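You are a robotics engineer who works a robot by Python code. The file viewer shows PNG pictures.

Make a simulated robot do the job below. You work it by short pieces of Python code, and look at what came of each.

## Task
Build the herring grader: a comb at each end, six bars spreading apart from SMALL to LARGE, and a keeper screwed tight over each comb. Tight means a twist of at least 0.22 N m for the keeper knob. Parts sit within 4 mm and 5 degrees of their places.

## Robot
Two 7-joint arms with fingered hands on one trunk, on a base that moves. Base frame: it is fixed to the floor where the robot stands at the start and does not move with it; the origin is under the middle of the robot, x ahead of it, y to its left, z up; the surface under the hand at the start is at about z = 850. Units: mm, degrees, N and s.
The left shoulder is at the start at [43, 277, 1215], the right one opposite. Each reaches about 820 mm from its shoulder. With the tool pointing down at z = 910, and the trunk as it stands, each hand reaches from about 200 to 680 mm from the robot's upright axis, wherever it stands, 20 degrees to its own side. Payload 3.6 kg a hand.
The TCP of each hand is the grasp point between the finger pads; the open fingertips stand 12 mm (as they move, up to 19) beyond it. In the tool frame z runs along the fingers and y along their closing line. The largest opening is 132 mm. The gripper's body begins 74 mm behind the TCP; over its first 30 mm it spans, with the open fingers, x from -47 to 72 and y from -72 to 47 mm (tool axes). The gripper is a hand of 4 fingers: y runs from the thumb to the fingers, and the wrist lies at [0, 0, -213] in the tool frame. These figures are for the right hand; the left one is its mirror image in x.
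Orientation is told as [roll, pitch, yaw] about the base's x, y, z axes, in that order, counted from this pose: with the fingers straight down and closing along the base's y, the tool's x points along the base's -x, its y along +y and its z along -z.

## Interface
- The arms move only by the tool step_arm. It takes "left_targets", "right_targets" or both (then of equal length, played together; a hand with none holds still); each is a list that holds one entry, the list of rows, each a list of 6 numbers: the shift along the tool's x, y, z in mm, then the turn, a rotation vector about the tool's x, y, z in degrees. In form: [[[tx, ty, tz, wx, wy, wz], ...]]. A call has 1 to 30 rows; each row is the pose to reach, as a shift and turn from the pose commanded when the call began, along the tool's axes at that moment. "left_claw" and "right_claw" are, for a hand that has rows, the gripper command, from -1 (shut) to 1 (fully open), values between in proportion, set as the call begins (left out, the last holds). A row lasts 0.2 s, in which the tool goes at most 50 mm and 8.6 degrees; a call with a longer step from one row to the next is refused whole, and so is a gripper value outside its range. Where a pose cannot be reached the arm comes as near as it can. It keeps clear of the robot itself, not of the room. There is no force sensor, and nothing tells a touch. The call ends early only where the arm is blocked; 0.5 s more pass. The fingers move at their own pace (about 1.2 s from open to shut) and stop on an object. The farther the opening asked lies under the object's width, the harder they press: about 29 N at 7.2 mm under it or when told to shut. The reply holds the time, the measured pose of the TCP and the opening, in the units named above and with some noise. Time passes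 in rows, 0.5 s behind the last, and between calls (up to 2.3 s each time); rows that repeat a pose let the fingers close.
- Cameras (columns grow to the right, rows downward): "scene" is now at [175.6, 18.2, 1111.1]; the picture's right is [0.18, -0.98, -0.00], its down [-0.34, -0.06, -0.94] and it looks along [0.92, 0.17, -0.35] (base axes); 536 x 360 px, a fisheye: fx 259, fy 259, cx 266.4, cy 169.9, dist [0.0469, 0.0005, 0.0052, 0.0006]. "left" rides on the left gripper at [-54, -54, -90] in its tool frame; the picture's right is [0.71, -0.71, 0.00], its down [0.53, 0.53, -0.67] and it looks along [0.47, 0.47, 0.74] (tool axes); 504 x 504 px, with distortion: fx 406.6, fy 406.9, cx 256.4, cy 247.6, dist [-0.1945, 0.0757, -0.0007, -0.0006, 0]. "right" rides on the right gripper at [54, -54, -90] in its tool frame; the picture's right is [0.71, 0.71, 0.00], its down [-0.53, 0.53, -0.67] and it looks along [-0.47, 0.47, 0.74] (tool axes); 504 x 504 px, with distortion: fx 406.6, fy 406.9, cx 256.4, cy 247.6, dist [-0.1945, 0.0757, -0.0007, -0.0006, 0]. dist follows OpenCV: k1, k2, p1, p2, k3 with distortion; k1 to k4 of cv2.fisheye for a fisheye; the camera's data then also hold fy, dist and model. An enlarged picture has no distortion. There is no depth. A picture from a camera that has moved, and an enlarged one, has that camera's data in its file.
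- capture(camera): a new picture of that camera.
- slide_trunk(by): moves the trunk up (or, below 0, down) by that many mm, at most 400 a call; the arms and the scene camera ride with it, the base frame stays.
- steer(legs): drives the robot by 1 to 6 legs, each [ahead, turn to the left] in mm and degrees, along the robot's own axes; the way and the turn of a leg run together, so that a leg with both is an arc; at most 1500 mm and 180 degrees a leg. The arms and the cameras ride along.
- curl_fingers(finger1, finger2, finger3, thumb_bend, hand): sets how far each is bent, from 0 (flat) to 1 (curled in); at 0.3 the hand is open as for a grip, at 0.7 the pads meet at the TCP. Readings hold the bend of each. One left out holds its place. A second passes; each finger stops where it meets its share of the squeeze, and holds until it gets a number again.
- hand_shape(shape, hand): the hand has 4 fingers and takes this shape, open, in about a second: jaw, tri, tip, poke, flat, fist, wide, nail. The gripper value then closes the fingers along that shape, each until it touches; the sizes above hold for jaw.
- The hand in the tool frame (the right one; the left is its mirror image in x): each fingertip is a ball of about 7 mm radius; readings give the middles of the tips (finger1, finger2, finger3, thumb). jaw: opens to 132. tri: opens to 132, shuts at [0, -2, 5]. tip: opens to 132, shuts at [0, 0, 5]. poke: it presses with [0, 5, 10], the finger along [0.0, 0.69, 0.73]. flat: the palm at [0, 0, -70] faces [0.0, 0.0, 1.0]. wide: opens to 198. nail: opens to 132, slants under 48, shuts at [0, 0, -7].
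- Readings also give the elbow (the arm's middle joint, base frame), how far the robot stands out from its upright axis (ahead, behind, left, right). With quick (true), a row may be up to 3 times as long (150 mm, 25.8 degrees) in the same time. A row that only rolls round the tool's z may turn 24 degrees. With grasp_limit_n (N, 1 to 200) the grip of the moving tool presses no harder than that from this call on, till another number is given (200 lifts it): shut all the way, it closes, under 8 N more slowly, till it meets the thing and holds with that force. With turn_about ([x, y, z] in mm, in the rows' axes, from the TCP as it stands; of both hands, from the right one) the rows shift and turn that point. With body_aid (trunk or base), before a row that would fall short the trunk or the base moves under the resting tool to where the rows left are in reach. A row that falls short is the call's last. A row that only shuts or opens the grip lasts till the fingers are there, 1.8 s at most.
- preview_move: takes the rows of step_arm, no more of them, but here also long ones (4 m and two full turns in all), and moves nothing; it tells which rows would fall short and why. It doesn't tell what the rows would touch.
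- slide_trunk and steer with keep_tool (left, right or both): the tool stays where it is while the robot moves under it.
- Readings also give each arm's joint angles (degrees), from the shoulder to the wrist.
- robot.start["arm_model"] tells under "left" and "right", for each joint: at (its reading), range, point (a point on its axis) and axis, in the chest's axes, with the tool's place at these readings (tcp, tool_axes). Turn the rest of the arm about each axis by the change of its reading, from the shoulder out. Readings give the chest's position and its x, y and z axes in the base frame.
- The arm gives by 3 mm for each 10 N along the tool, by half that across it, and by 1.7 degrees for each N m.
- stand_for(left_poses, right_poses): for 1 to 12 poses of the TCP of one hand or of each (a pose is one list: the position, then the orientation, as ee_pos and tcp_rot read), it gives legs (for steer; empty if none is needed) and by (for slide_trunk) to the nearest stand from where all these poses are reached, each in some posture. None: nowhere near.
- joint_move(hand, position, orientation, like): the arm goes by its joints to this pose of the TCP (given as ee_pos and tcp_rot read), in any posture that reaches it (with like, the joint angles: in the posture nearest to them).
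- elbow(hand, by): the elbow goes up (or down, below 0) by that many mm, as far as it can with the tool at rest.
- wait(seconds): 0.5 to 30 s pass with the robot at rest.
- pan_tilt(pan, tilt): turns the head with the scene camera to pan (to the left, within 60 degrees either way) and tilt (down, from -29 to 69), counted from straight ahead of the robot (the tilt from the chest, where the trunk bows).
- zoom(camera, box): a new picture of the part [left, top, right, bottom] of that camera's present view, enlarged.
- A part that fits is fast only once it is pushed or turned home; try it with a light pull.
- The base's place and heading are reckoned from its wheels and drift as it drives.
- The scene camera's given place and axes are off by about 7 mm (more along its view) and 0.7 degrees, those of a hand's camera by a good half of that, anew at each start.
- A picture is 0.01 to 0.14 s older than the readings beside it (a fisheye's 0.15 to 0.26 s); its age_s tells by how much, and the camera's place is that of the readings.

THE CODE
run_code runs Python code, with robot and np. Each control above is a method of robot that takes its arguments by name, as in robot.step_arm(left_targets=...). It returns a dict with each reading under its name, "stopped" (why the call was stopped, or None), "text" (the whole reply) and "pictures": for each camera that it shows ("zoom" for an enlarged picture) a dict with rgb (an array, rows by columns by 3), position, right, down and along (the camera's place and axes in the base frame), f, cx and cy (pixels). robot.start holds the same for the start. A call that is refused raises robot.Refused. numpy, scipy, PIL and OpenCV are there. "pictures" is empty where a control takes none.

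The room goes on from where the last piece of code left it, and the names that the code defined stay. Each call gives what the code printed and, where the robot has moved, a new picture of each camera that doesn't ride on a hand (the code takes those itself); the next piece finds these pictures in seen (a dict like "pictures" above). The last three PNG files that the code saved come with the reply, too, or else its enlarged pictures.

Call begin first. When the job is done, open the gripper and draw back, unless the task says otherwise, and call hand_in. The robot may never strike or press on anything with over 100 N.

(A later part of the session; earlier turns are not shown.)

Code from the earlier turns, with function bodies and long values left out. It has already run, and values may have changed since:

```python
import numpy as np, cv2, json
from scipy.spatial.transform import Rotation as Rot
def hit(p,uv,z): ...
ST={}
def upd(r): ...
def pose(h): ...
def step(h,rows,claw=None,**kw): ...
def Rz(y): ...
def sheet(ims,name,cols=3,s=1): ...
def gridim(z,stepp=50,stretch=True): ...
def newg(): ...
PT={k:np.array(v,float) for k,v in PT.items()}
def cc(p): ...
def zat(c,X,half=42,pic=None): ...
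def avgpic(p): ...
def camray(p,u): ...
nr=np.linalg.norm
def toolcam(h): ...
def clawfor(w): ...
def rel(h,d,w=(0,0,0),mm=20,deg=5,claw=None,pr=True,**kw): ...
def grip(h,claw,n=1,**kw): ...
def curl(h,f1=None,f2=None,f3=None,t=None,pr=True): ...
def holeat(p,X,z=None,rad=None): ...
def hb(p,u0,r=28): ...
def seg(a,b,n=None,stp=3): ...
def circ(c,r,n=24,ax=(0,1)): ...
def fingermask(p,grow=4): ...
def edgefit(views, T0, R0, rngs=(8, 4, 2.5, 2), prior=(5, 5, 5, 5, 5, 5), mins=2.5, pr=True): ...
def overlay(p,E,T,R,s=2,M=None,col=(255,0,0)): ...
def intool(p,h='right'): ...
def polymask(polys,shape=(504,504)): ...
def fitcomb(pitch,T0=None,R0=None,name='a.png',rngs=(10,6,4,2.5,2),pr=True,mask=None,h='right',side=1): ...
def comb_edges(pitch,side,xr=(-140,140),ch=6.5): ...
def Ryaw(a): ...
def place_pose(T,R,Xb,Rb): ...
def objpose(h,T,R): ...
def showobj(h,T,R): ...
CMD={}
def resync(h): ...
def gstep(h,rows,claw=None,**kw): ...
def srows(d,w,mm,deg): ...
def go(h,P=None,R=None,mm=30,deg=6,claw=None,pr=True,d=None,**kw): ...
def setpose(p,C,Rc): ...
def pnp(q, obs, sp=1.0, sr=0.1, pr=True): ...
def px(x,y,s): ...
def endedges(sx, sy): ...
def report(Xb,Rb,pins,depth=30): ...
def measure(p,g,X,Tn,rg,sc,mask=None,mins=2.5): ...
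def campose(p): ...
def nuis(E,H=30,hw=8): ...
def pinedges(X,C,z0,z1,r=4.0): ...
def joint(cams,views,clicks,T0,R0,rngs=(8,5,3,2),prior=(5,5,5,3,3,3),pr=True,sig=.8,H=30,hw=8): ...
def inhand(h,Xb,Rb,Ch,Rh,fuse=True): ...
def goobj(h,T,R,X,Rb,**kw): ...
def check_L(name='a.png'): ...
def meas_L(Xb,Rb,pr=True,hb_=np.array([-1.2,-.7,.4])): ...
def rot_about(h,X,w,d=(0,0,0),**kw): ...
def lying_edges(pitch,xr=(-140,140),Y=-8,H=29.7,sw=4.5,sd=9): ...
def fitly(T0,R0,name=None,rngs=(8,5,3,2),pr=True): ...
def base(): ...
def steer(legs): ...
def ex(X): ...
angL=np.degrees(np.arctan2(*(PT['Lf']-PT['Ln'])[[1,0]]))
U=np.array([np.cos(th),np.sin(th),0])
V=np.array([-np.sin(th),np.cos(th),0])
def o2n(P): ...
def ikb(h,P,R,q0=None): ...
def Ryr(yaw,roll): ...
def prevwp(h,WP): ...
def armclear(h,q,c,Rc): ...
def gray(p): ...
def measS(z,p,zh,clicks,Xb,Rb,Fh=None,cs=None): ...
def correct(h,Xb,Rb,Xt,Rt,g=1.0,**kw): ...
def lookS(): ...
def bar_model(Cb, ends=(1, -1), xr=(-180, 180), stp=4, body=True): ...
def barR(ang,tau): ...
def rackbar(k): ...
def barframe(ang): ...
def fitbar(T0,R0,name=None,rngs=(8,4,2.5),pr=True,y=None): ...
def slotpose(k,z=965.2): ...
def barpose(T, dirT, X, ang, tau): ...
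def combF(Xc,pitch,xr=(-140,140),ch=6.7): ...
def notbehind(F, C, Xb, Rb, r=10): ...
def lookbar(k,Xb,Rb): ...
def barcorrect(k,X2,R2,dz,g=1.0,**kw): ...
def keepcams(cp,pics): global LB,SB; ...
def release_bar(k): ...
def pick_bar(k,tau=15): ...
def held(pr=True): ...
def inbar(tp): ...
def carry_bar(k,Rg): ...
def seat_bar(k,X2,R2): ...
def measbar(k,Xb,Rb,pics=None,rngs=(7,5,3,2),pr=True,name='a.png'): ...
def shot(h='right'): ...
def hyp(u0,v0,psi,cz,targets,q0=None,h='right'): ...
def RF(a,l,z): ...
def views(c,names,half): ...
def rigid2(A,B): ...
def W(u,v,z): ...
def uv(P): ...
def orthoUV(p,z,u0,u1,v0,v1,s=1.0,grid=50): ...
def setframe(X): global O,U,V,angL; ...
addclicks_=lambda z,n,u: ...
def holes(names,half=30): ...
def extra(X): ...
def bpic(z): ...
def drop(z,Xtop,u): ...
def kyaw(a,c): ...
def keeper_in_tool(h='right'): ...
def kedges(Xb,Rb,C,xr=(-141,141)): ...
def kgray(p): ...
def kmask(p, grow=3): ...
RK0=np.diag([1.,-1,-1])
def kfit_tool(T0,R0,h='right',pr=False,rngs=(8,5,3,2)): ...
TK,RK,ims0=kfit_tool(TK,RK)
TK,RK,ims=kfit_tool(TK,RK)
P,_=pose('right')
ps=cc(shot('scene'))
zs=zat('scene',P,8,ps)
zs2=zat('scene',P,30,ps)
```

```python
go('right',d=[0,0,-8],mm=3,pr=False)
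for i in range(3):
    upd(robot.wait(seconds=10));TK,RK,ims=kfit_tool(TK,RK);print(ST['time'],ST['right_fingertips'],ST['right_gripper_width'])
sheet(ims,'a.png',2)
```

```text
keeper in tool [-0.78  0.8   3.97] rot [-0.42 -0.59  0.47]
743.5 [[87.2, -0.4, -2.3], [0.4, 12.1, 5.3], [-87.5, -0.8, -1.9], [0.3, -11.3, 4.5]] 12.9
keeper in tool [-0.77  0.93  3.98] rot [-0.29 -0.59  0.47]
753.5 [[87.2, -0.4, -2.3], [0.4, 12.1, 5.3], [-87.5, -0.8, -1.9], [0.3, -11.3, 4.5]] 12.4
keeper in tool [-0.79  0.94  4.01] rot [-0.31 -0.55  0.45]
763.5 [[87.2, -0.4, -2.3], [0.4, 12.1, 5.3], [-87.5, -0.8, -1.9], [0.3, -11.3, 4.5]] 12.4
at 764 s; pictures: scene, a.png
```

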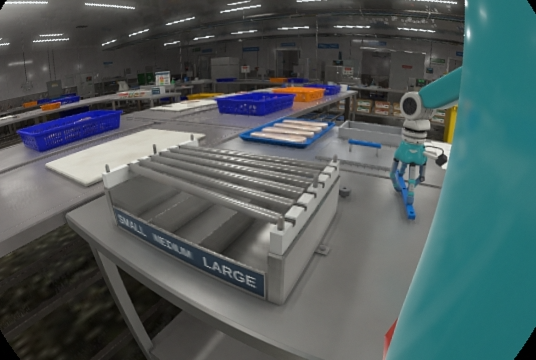

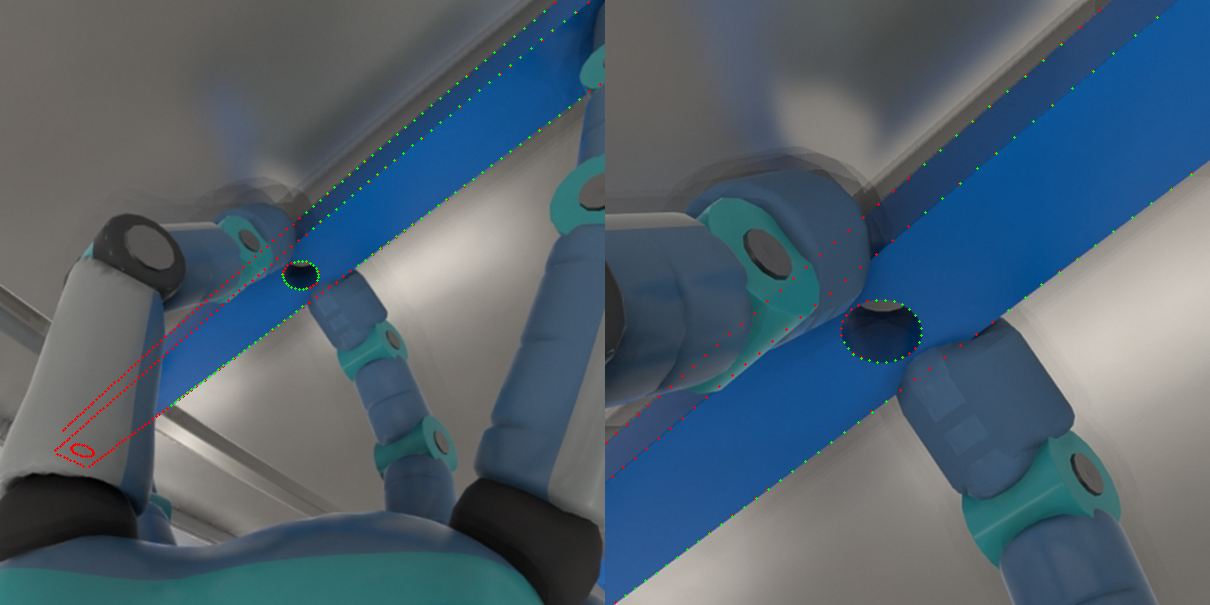

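```python
def kheld():
    tp=np.array(ST['right_fingertips']);ok=tp[1,1]-tp[3,1]>21;print('held',ok,tp.tolist());return ok
go('right',d=[0,0,14],mm=4,pr=False)
go('right',W(582,125,884),Rz(angL),mm=15,deg=3,pr=False);TK,RK,ims=kfit_tool(TK,RK)
if kheld() and TK[2]<4.8:
    go('right',W(582,125,1030),mm=10,pr=False);TK,RK,ims=kfit_tool(TK,RK)
if kheld() and TK[2]<4.8:
    RbK=Ryaw(angL+180)
    print((Rz(angL)@RK)[:,0])
    goobj('right',TK,RK,PT['Ls']+[0,0,33],RbK,mm=10,deg=2);TK,RK,ims=kfit_tool(TK,RK);kheld()
    ps=cc(shot('scene'));ph=shot()
    ZZ=[zat('scene',PT['Ln']+[0,0,15],22,ps),zat('scene',PT['Ls']+[0,0,15],22,ps),zat('right',PT['Ls']+[0,0,8],42,cc(ph)),zat('right',PT['Lf']+[0,0,8],42,cc(ph))]
    sheet([gridim(z) for z in ZZ]+[ph['rgb']],'a.png',3)
```

```text
keeper in tool [-0.62  0.87  4.06] rot [-0.43 -0.48  0.39]
held True [[87.2, -0.4, -2.3], [0.4, 12.1, 5.3], [-87.5, -0.8, -1.9], [0.3, -11.3, 4.5]]
right meas [548.2 189.1 953.7] [-0.1, -0.1, 6.8] cmd-target [  0.38  -0.15 -27.98] inn [  1.04  -0.4  -76.3 ] [-0.07 -0.05  0.06] q [-65.7, 80.6, 33.1, 143.8, 69.7, -69.6, 30.1]
  !! head pan, tilt: [-60.0, 22.1]
keeper in tool [-0.71  0.81  4.04] rot [-0.3  -0.35  0.32]
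held True [[87.2, -0.4, -2.3], [0.4, 12.1, 5.3], [-87.5, -0.8, -1.9], [0.3, -11.3, 4.5]]
[-0.99 -0.12  0.01]
right meas [527.4 293.4 979.5] [-0.9, 0.3, 5.1] cmd-target [ -1.89  -2.26 -15.61] inn [ -6.03  -7.22 -49.96] [-0.67  0.59 -1.29] q [-34.9, 106.2, 11.5, 132.1, 87.9, -62.2, 38.3]
  !! head pan, tilt: [-60.0, 22.1]
keeper in tool [-8.46 -0.42 -1.51] rot [0.9  0.19 0.39]
held True [[80.9, -0.1, 0.6], [-0.1, 0.3, -0.2], [-82.8, -0.5, 1.1], [0.6, -20.9, 7.4]]
at 776 s; pictures: scene, a.png
```

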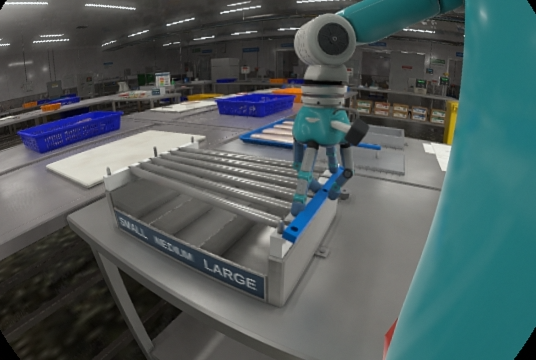

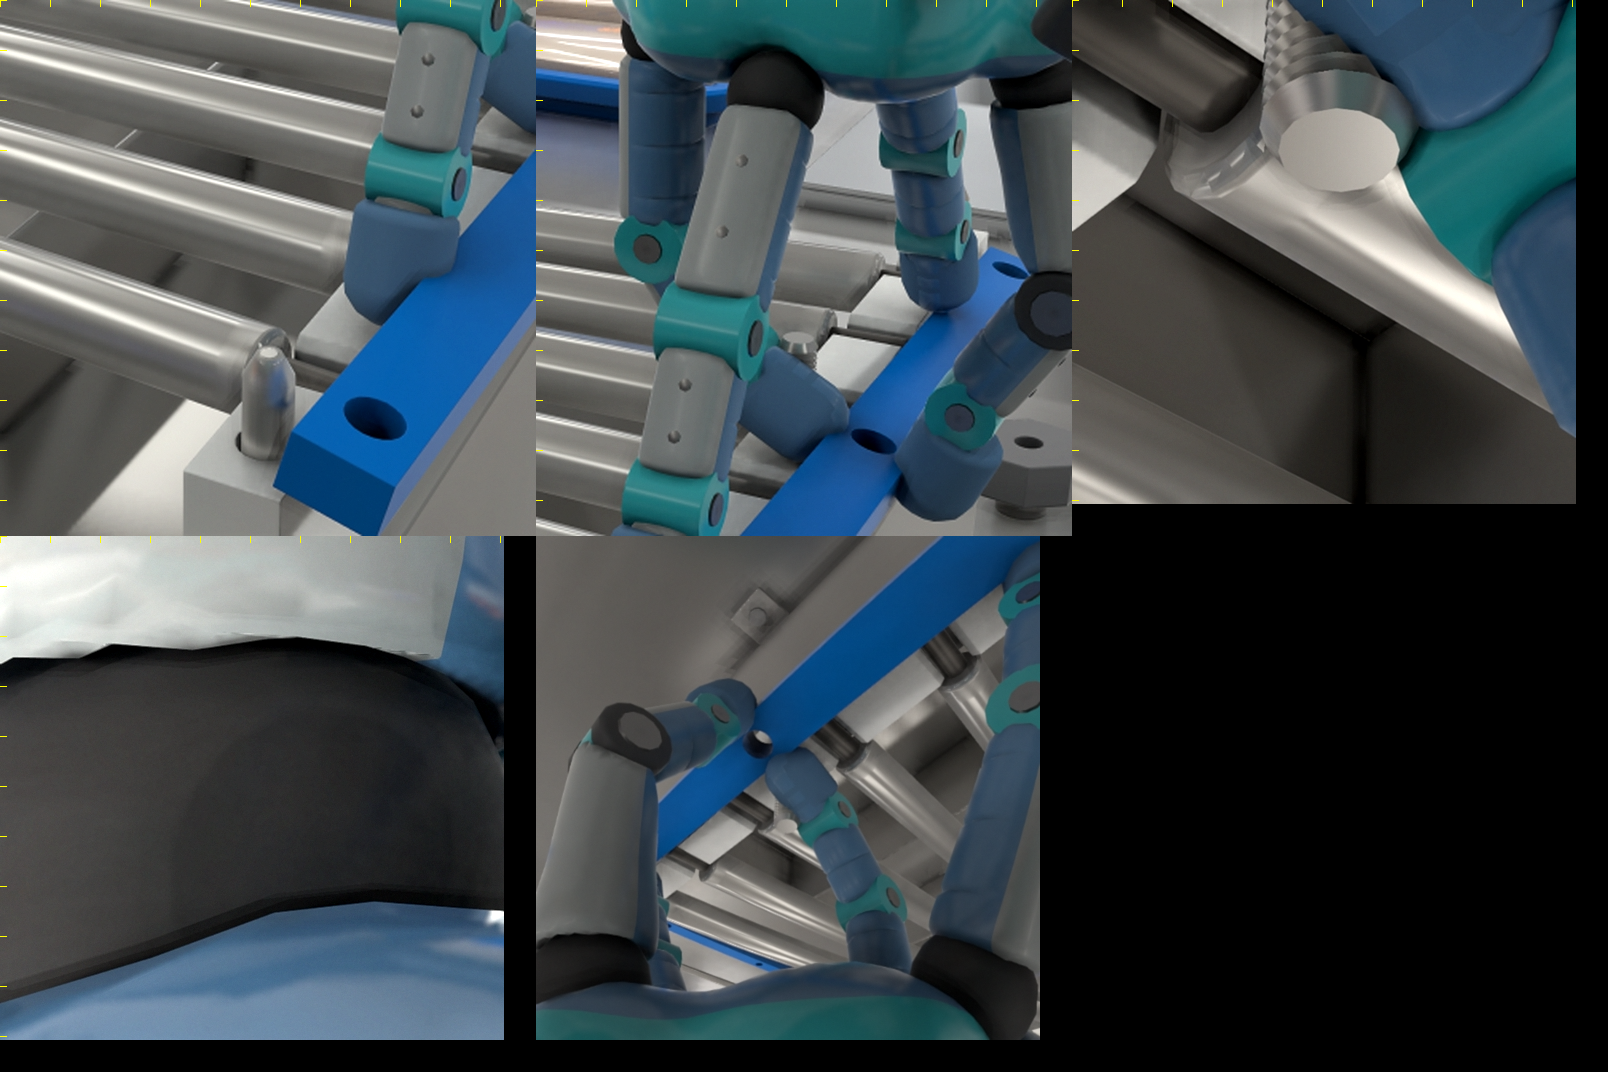

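```python
print(ST['text']);print(ST['stopped']);print(CMD['right'])
print(uv(pose('right')[0]))
ps=cc(shot('scene'))
sheet([zat('scene',W(560,238,975),55,ps),zat('scene',W(600,238,975),22,ps)],'a.png',2,1.6)
```

```text
time: 775.8
left_ee_pos: [-264.9, 313.3, 1107.1]
left_tcp_rot: [-0.1, -0.1, -147.1]
left_gripper_width: 132.1
left_shape: jaw
left_bend: [0.3, 0.3, 0.3, 0.3]
left_fingertips: [[-73.0, 0.0, 4.2], [-0.2, 73.7, 4.6], [73.5, 0.7, 4.6], [-0.1, -72.5, 4.7]]
left_joint angles: [80.9, 92.4, -72.1, 130.4, -76.4, 84.1, 83.3]
left_elbow: [-466.8, 109.3, 1343.2]
right_ee_pos: [527.4, 293.4, 979.5]
right_tcp_rot: [-0.9, 0.3, 5.1]
right_gripper_width: 12.3
right_shape: tip
right_bend: [0.22, 0.74, 0.19, 0.64]
right_fingertips: [[80.9, -0.1, 0.6], [-0.1, 0.3, -0.2], [-82.8, -0.5, 1.1], [0.6, -20.9, 7.4]]
right_joint angles: [-34.9, 106.2, 11.5, 132.1, 87.9, -62.2, 38.3]
right_elbow: [686.0, 94.1, 1333.5]
right joints allow a turn about the tool's z of: [130.0, -200.0]
trunk travel left (down, up): [-526.0, 149.0]
robot x, y, heading: [104.1, 11.4, 94.9]
stands out: [408.0, 257.0, 636.0, 657.0]
chest position: [104.2, 12.0, 1250.6]
chest axes: [[-0.0866, 0.9962, -0.0054], [-0.9962, -0.0866, -0.0015], [-0.002, 0.0052, 1.0]]
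head pan, tilt: [-60.0, 22.1]
None
{'P': array([ 531.55,  298.36, 1013.85]), 'R': array([[-0.99, -0.11,  0.  ],
       [-0.11,  0.99, -0.01],
       [-0.  , -0.01, -1.  ]]), 'vp': np.float64(0.3750392228675684), 'vr': np.float64(0.009151688899996879), 'inn': array([ -6.03,  -7.22, -49.96]), 'ir': array([-0.67,  0.59, -1.29]), 'contact': False}
[574.52 230.5  979.5 ]
at 776 s; pictures: a.png
```

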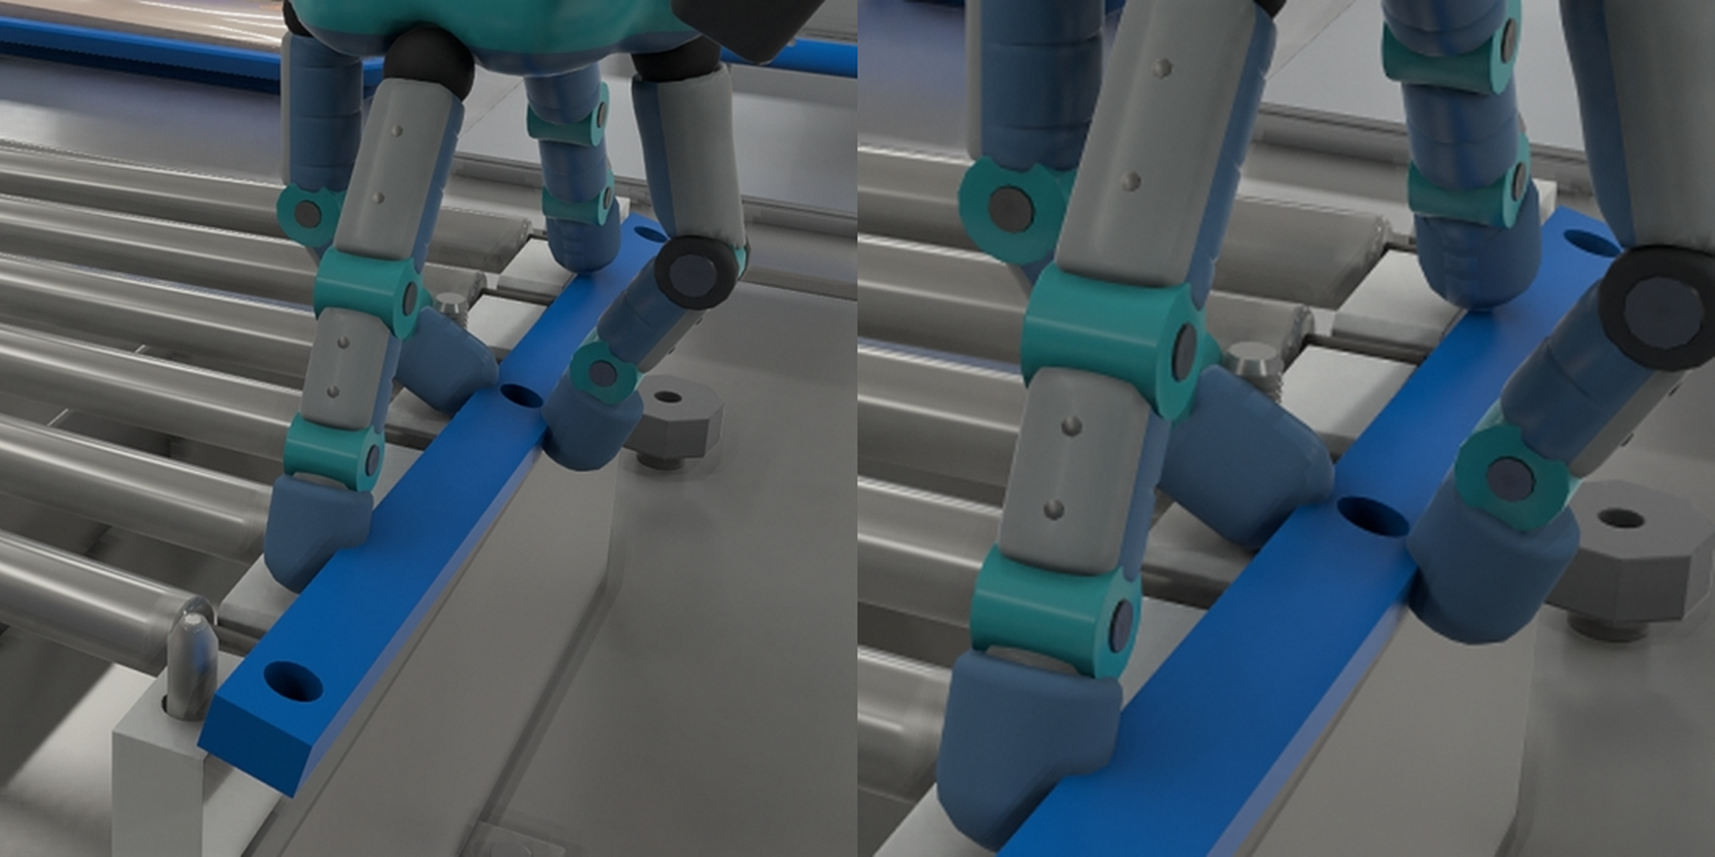

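```python
def rel(d,mm=2,h='right',R=None,**kw):
    R=pose(h)[1] if R is None else R;d=R.T@np.array(d,float);n=max(1,int(np.ceil(nr(d)/mm)))
    r=step(h,[[*(d*(i+1)/n),0,0,0] for i in range(n)],**kw)
    print(uv(pose(h)[0]),ST[h+'_tcp_rot'],ST[h+'_fingertips'],ST[h+'_gripper_width'],r['stopped']);return r
def sz(X,half=22): return zat('scene',X,half,cc(shot('scene')))
r=rel(-5*U-6*V,2)
print([l for l in r['text'].split('\n') if ':' not in l[:45]])
a=sz(W(570,232,975),30);p,z=keeper_in_tool()
sheet([a,p],'a.png',2,1.5)
```

```text
[574.71 229.57 980.1 ] [-0.8, -0.2, 5.4] [[80.9, -0.1, 0.6], [0.6, 2.3, -0.4], [-82.6, 0.4, 1.6], [0.6, -20.9, 7.4]] 12.3 None
["right joints allow a turn about the tool's z of: [130.0, -210.0]"]
at 777 s; pictures: scene, a.png
```

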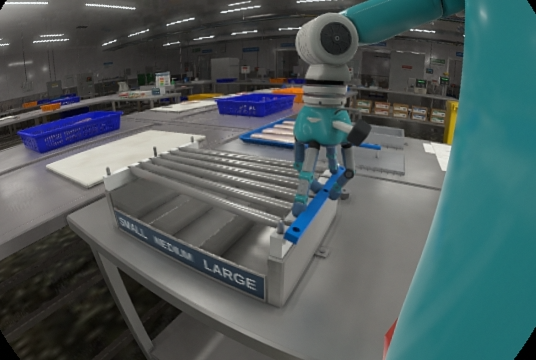

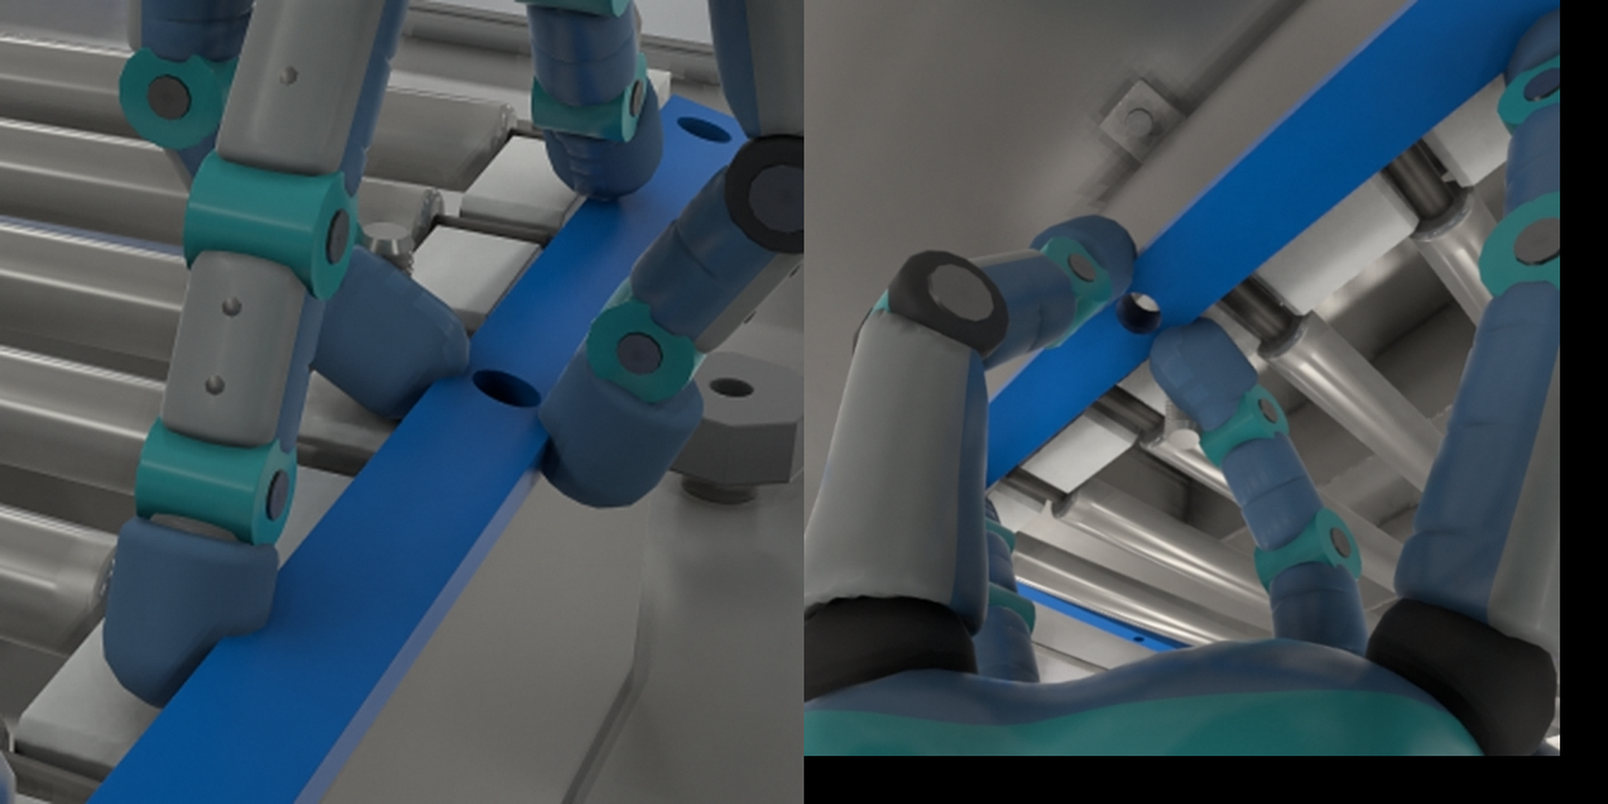

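```python
ims=[]
for d in (-3*U-4*V,-4*V,):
    r=rel(d,1);ims+=[sz(W(570,228,975),30),keeper_in_tool()[0]]
sheet(ims,'a.png',2,1.3)
```

```text
[573.79 225.15 980.  ] [-0.5, 0.0, 5.5] [[80.9, 0.1, 1.8], [-0.1, 3.4, 0.2], [-82.6, 0.4, 1.6], [-0.4, -20.3, 7.4]] 12.6 None
[573.07 224.23 980.5 ] [-0.4, 0.0, 5.9] [[80.9, 0.1, 1.8], [-0.1, 3.4, 0.2], [-82.6, 0.4, 1.6], [0.0, -18.3, 7.1]] 13.3 None
at 780 s; pictures: scene, a.png
```

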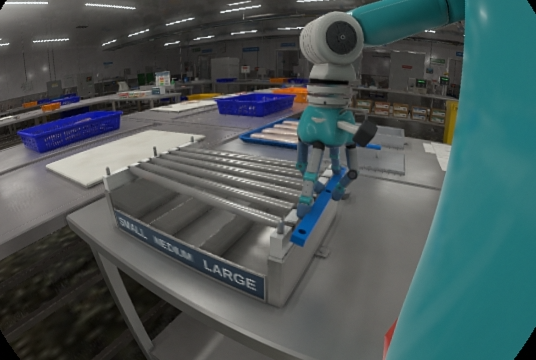

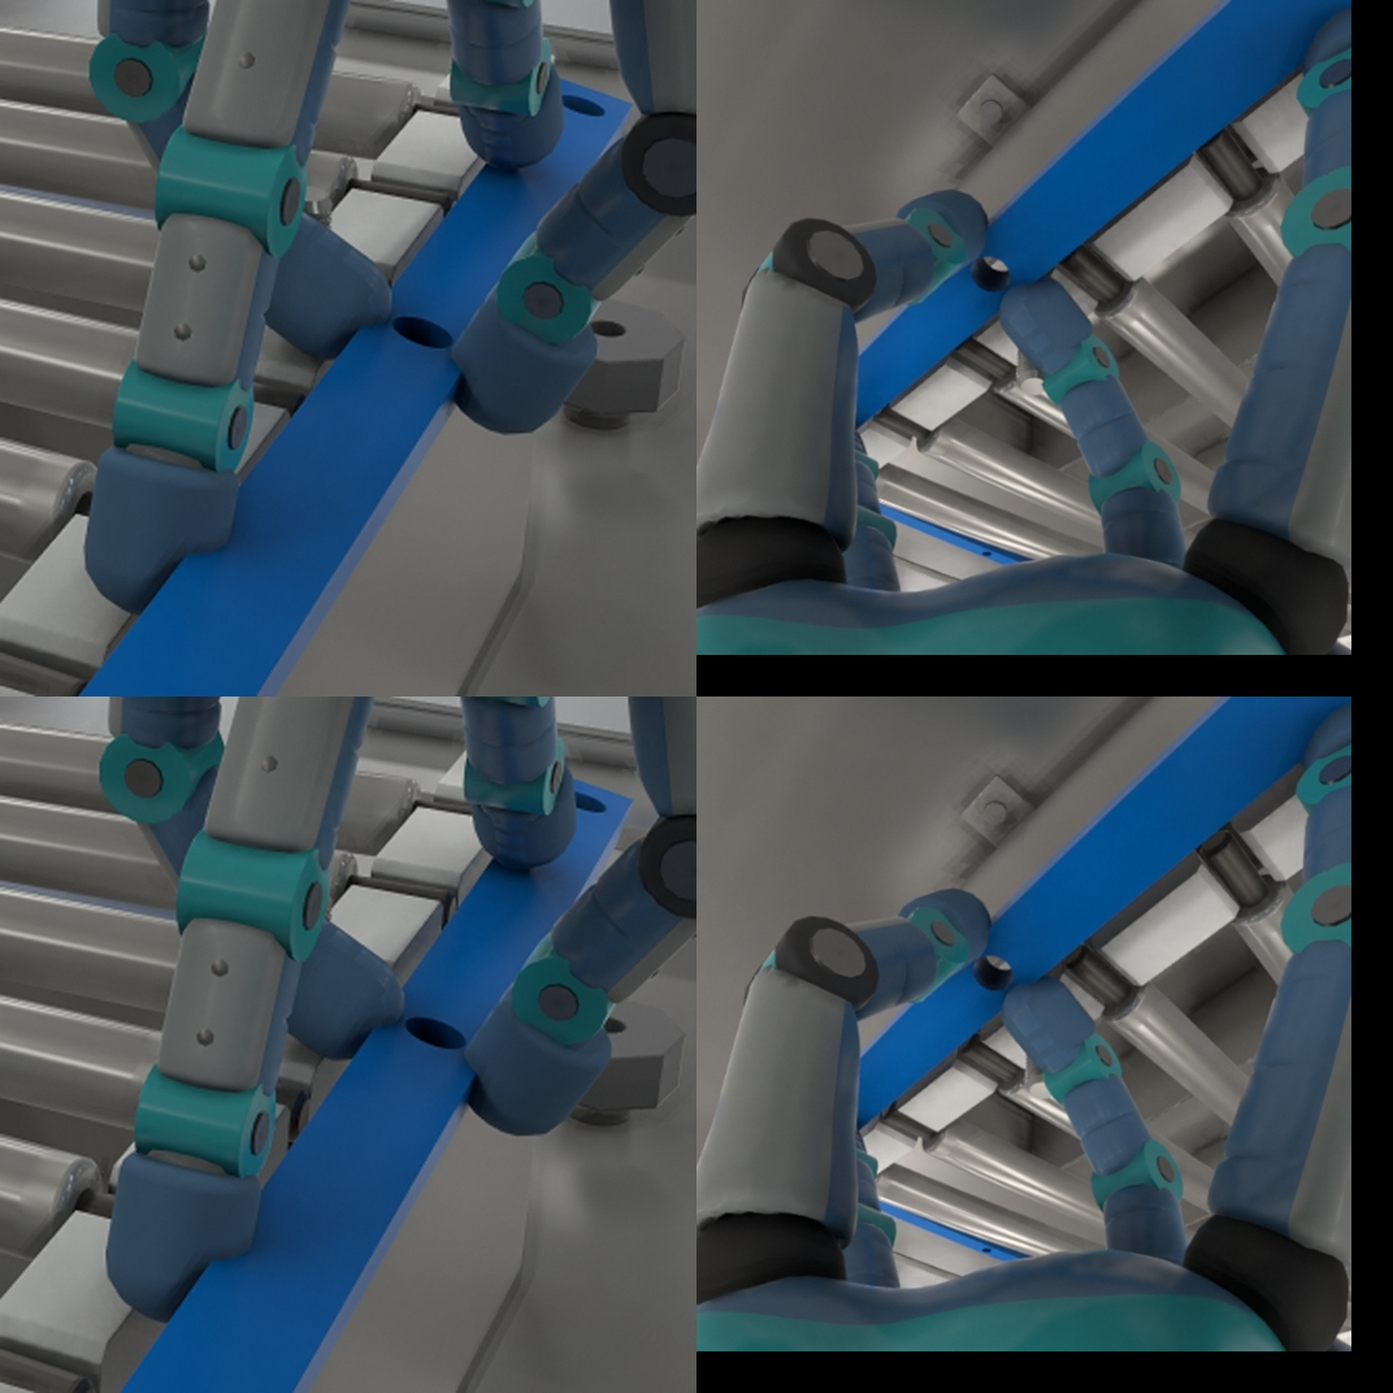

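```python
_go0=go
def go(h,P=None,R=None,mm=30,deg=6,claw=None,pr=True,d=None,tol=6,**kw):
    if h not in CMD: resync(h)
    c=CMD[h];P1=c['P']+np.array(d,float) if d is not None else (c['P'] if P is None else np.array(P,float));R1=c['R'] if R is None else R
    for it in range(8):
        c=CMD[h];dd=c['R'].T@(P1-c['P']);w=np.degrees(Rot.from_matrix(c['R'].T@R1).as_rotvec())
        L=max(nr(dd)/mm,nr(w)/deg);m=int(np.ceil(L/24)) if L>0 else 1
        r=gstep(h,srows(dd/m,w/m,mm,deg),claw,**kw);c=CMD[h]
        if r['stopped'] or nr(c.get('inn',0))>tol or nr(c.get('ir',0))>2:
            print(r['text']);inn=c.get('inn');resync(h);raise RuntimeError('move fell short %s %s'%(inn,r['stopped']))
        if m==1: break
    if pr: print(h,'uv',uv(pose(h)[0]),ST[h+'_tcp_rot'],'cmd-target',c['P']-P1,'inn',c.get('inn'),c.get('ir'),'q',ST[h+'_joint angles'])
    return r
r=rel(-4*U-6*V,1.5)
r=rel(-25*V,3)
resync('right')
go('right',W(590,150,975),mm=6);kheld()
go('right',W(600,130,880),mm=8);kheld()
sheet([sz(W(600,130,865),50),keeper_in_tool()[0]],'a.png',2,1.3)
```

```text
[570.32 217.1  980.7 ] [-0.3, -0.1, 6.6] [[79.8, -0.2, 2.7], [-0.3, 3.2, -0.5], [-82.1, 0.4, 0.4], [0.2, -17.3, 7.1]] 13.1 None
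[570.57 190.99 980.  ] [-0.2, -0.1, 6.8] [[78.5, 0.0, 4.0], [-0.8, 5.4, -0.6], [-82.7, 0.4, 0.4], [0.2, -17.3, 7.1]] 12.7 None
right uv [589.   150.76 976.4 ] [-0.3, 0.0, 6.5] cmd-target [-0.55  0.33  0.71] inn [-1.08  0.64  1.4 ] [-0.11  0.09 -0.3 ] q [-52.7, 76.1, 33.7, 142.2, 75.7, -82.5, 27.6]
held True [[78.5, 0.0, 4.0], [-0.2, 4.4, 0.5], [-82.7, 0.4, 0.4], [0.2, -17.3, 7.1]]
right uv [599.41 128.8  879.5 ] [-0.3, 0.0, 6.5] cmd-target [-0.17 -0.48 -0.19] inn [-0.45 -1.26 -0.5 ] [-0.05  0.04 -0.13] q [-48.4, 71.8, 11.2, 134.2, 59.0, -71.3, 24.2]
held True [[77.0, 0.0, 2.9], [-0.2, 4.4, 0.5], [-82.7, 0.4, 0.4], [0.0, -18.8, 8.7]]
at 789 s; pictures: scene, a.png
```

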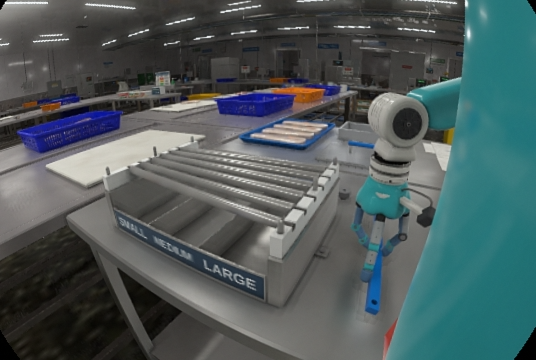

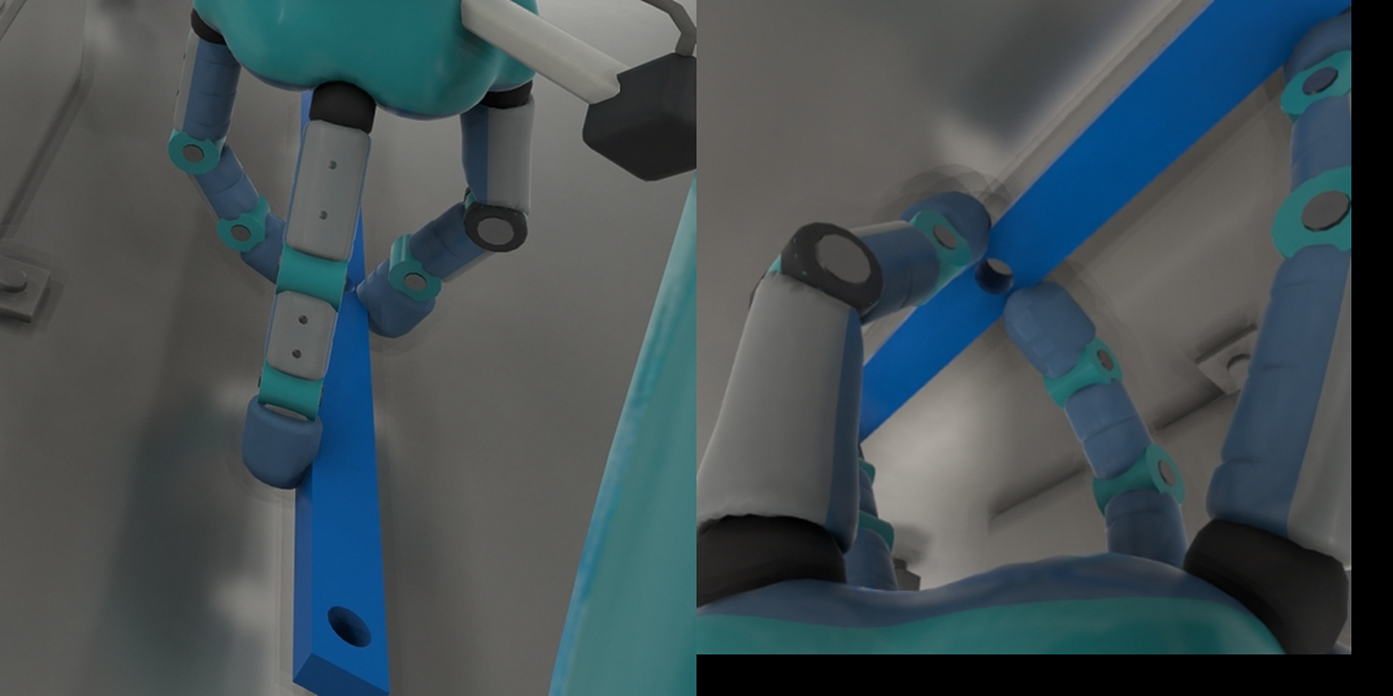

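```python
go('right',W(610,105,880),mm=6,pr=False)
rot_about('right',CMD['right']['P']+[0,0,-5]-7*V,-12*U,deg=2);print(ST['right_fingertips'])
P,R=pose('right');tp=P+np.array(ST['right_fingertips'])@R.T;print(tp[:,2])
CMD['right']['contact']=True
go('right',d=[0,0,858.6-min(tp[1,2],tp[3,2])],mm=1.5)
a=sz(W(610,100,860),50)
grip('right',clawfor(44),n=3)
CMD['right']['contact']=False
go('right',d=[0,0,25],mm=5,pr=False)
go('right',W(610,100,900),Rz(angL),mm=10,deg=3)
ps=cc(shot('scene'))
sheet([a,keeper_in_tool()[0],zat('scene',W(500,238,960),35,ps),zat('scene',W(630,238,965),22,ps)],'a.png',2,1.3)
```

```text
right uv [609.74 107.04 879.2 ] [-12.2, -0.2, 6.7] cmd-target [-0.1   0.26  0.23] inn [-0.43  1.12  0.99] [ 0.07 -0.14  0.13] q [-43.8, 77.2, 6.6, 130.3, 66.8, -78.6, 24.2]
[[77.0, 0.0, 2.9], [-0.2, 4.6, -0.7], [-82.7, 0.4, 0.4], [0.0, -18.8, 8.7]]
[876.1  878.91 879.01 874.67]
right uv [610.52 106.85 864.5 ] [-12.4, -0.8, 6.6] cmd-target [0. 0. 0.] inn [0.47 0.76 2.13] [-0.08 -0.73  0.  ] q [-40.5, 76.1, 1.9, 128.8, 64.2, -78.5, 24.7]
grip [577.2 173.7 865.9] [-12.2, -0.1, 6.7] w 41.8 [[95.6, -0.2, -10.3], [-0.3, 24.4, 3.6], [-92.6, -0.7, -7.8], [-0.3, -29.5, 4.6]]
right uv [609.83 100.18 902.9 ] [0.0, -0.1, 6.6] cmd-target [-0.03  0.03  0.53] inn [-0.19  0.16  2.9 ] [ 0.01 -0.1  -0.11] q [-58.2, 64.6, 23.6, 137.8, 61.0, -74.8, 16.6]
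at 802 s; pictures: scene, a.png
```

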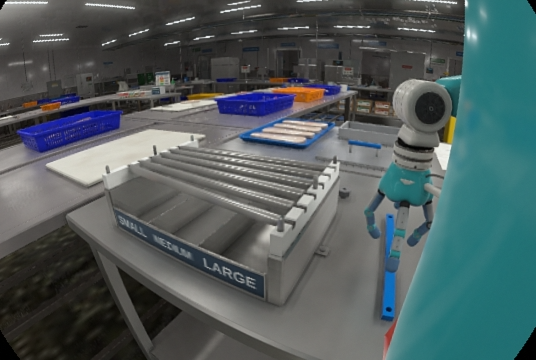

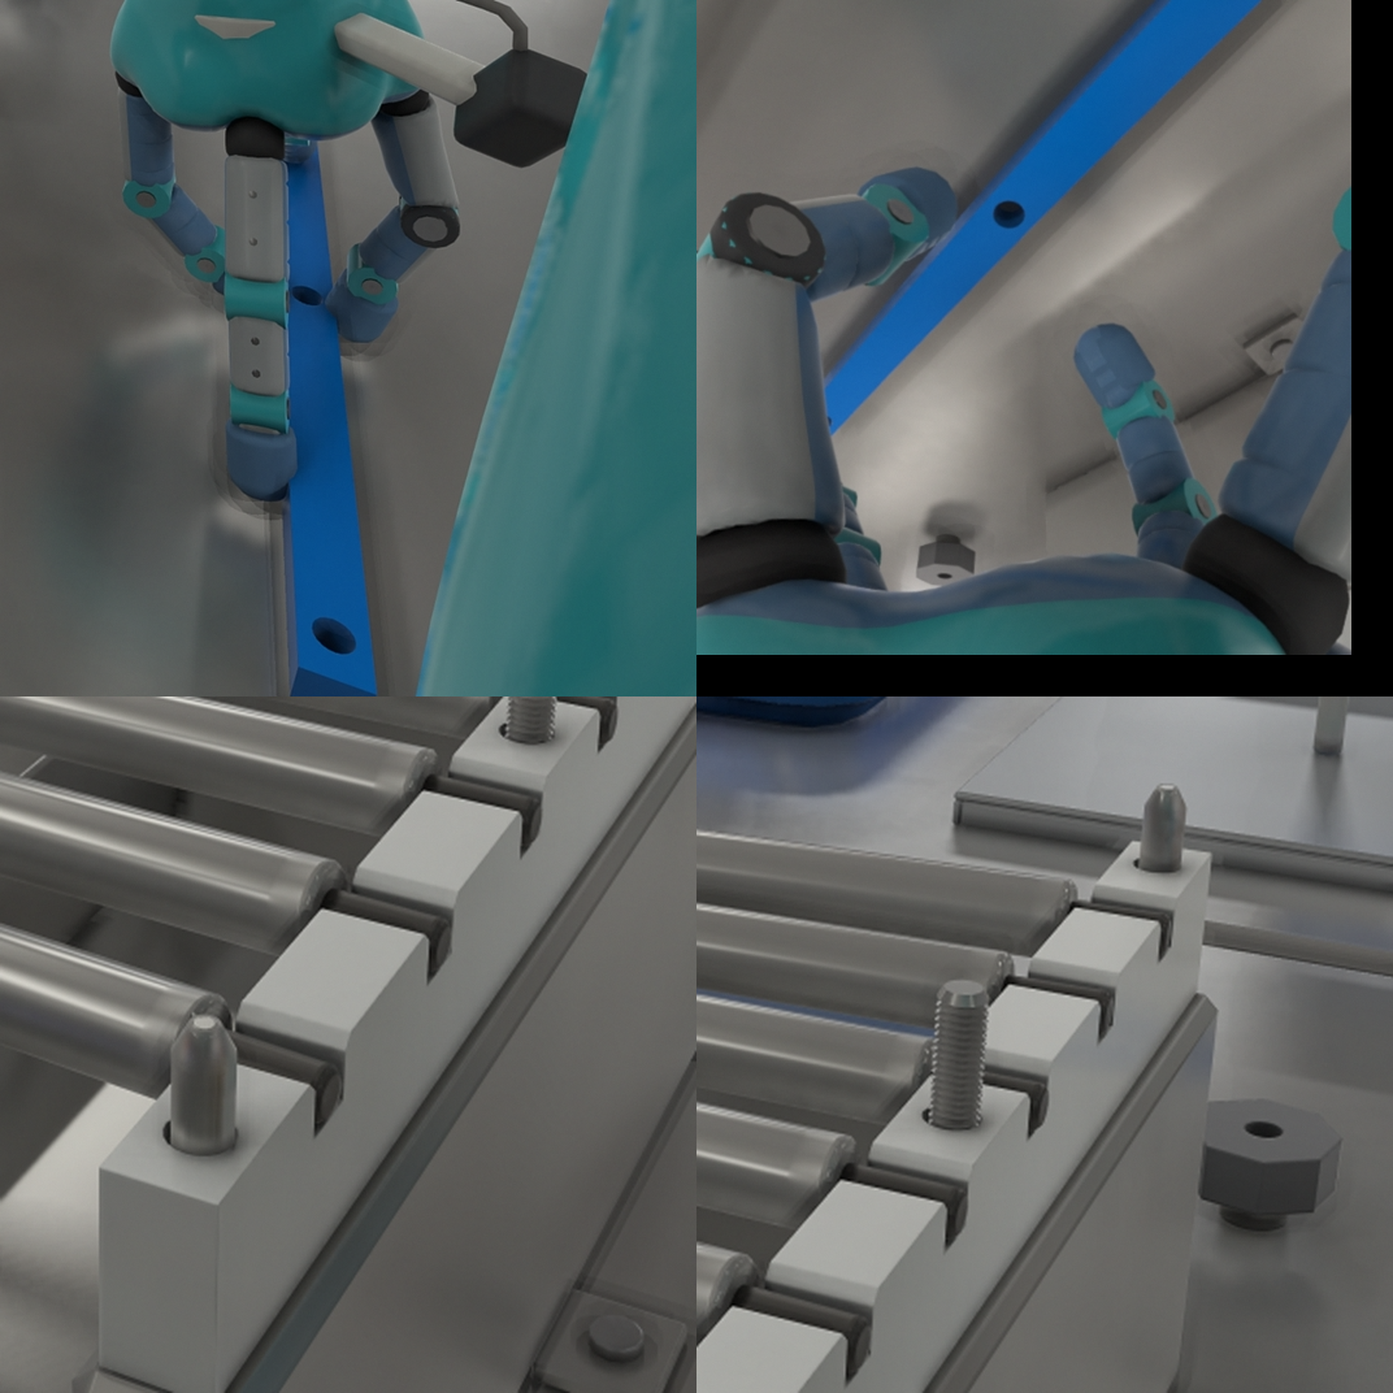

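```python
P,R=pose('right')
T0=R.T@(W(611,98,860.2)-P)
p,z=keeper_in_tool();q=cc(avgpic(p));c=hit(q,px(1008-696,213,1.3),860.2);print(uv(c))
T0=R.T@(c-P)
def kfit_table(c,yaw,h='right',pr=False):
    # keeper lying on the table, from the hand camera
    p=shot(h);z=zat(h,c,90,cc(p));C,Rc=campose(p);R0=Ryaw(yaw)
    vs=[dict(p=q,cam='h',sc=sc,E=kedges(c,R0,C),gray=kgray(q),mask=kmask(q,g),s=1.2) for q,sc,g in ((p,1,3),(z,2.8,6))]
    T,R,cp,ims=joint({'h':(C,Rc,.001,.0001)},vs,[],c,R0,rngs=(12,8,5,3,2),prior=(5,5,.3,.1,.1,3),pr=pr,H=10)
    y=np.degrees(np.arctan2(R[1,0],R[0,0]));print('keeper uv',uv(T),'yaw',y);return T,y,ims
cK,yK,ims=kfit_table(c,angL-1,pr=True)
go('right',cK+[0,0,15],Rz(yK),mm=8,claw=clawfor(32))
cK2,yK2,ims2=kfit_table(cK,yK)
prevwp('right',[(W(670,130,885),Rz(angL)),(W(670,130,960),Rz(angL)),(W(670,140,1035),Rz(angL)),(W(582,238,1035),Rz(angL)),(W(582,238,985),Rz(angL))])
sheet(ims+ims2,'a.png',2)
```

```text
[612.89  97.48 860.2 ]
['hE n256 0.07', 'hE n64 0.16'] clk []
 obj dx [ 0.21  0.26  0.21 -0.01 -0.05  5.66] sd [0.12 0.1  0.26 0.1  0.08 0.04]
 cam h [-0. -0. -0. -0.  0. -0.]
 nuis [-0.01  0.19 -0.15  0.    0.    0.15  0.   -0.05  0.    0.  ]
keeper uv [613.11  97.74 860.41] yaw 11.372510892780781
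right uv [614.82  98.09 875.8 ] [-0.3, -0.1, 11.1] cmd-target [0.27 0.09 0.06] inn [1.66 0.54 0.39] [-0.27 -0.16 -0.27] q [-55.9, 64.9, 17.3, 134.1, 57.7, -71.4, 11.6]
keeper uv [613.07  97.11 860.39] yaw 11.511460080529746
every row is in reach
right fingertips at the last pose, as now bent (base frame): [[439.0, 291.0, 992.0], [531.0, 325.0, 979.0], [629.0, 313.0, 994.0], [536.0, 280.0, 979.0]]
at 804 s; pictures: scene, a.png
```

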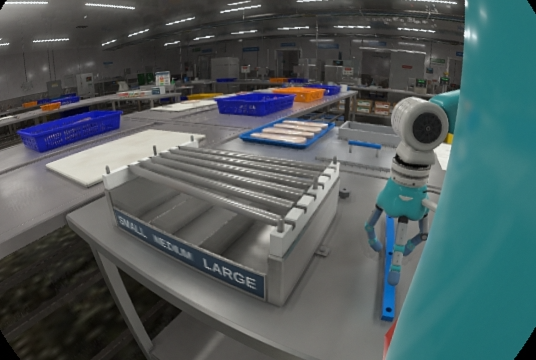

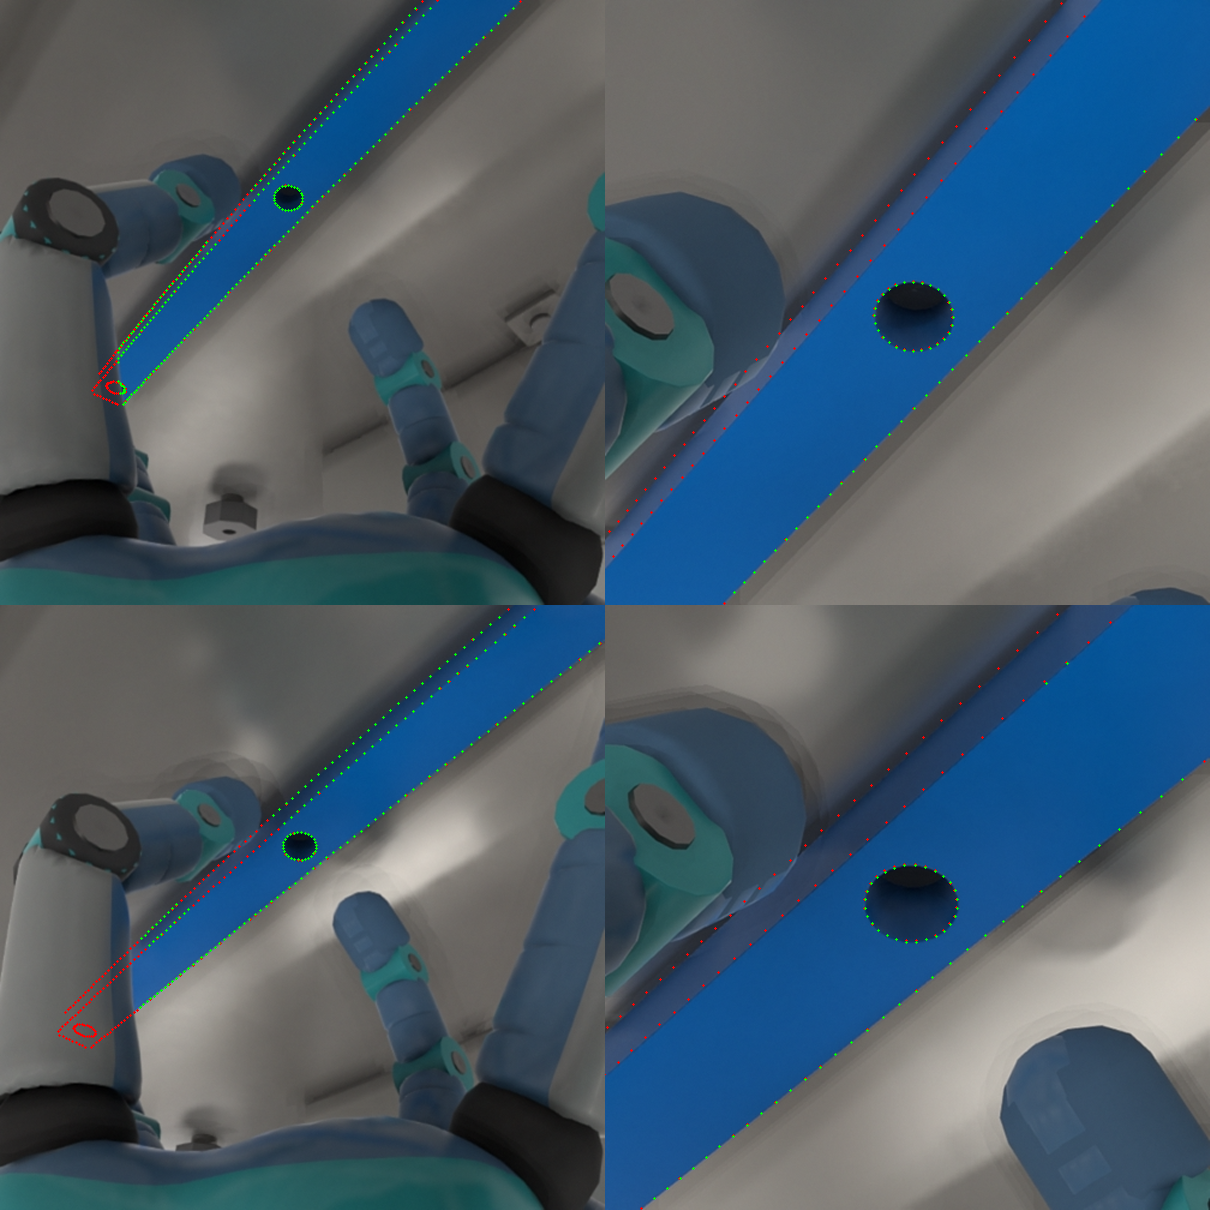

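```python
def grab_keeper(c,y):
    go('right',[*c[:2],868],Rz(y),mm=4,claw=clawfor(28))
    CMD['right']['contact']=True
    go('right',[*c[:2],862.6],Rz(y),mm=1.5)
    T,R,ims0=kfit_tool(np.array([0,0,3.]),RK0)
    grip('right',-1,grasp_limit_n=18);upd(robot.wait(seconds=2));print(ST['right_fingertips'],ST['right_gripper_width'])
    T,R,ims0=kfit_tool(T,R)
    CMD['right']['contact']=False
    go('right',d=[0,0,8],mm=1.5);upd(robot.wait(seconds=3));kheld()
    return kfit_tool(T,R)
TK,RK,ims=grab_keeper((cK+cK2)/2,yK2)
sheet(ims,'a.png',2)
```

```text
right uv [612.29  97.98 867.3 ] [-0.3, -0.1, 11.1] cmd-target [-0.13  0.07 -0.1 ] inn [-0.85  0.46 -0.7 ] [-0.27 -0.16 -0.41] q [-54.9, 64.5, 15.5, 133.6, 56.5, -71.0, 11.9]
right uv [613.14  96.57 862.7 ] [-0.3, -0.1, 11.1] cmd-target [0. 0. 0.] inn [ 0.15 -0.84  0.1 ] [-0.27 -0.16 -0.41] q [-54.6, 64.2, 14.6, 132.8, 55.9, -70.5, 11.5]
keeper in tool [0.03 0.89 3.42] rot [-0.16 -0.17  0.28]
grip [582.  165.9 864.4] [-0.3, -0.1, 11.1] w 10.6 [[92.1, -0.4, -6.2], [0.3, 14.6, 6.3], [-95.6, -0.3, -9.1], [0.6, -12.0, 5.5]]
[[88.1, -0.5, -3.4], [-0.2, 12.8, 4.2], [-86.1, -0.5, -1.7], [0.0, -10.7, 4.8]] 13.0
keeper in tool [-0.12  1.07  3.65] rot [-0.59 -0.86  0.6 ]
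right uv [613.88  96.08 870.1 ] [-0.3, -0.1, 11.1] cmd-target [ 0.13 -0.18 -0.07] inn [ 0.95 -1.24 -0.5 ] [-0.27 -0.16 -0.41] q [-55.8, 64.5, 16.5, 133.8, 57.0, -70.9, 11.5]
held True [[88.1, -0.5, -3.4], [-0.2, 12.8, 4.2], [-86.1, -0.5, -1.7], [0.0, -10.7, 4.8]]
keeper in tool [-0.08  1.03  3.69] rot [-0.98 -0.63  0.44]
at 814 s; pictures: scene, a.png
```

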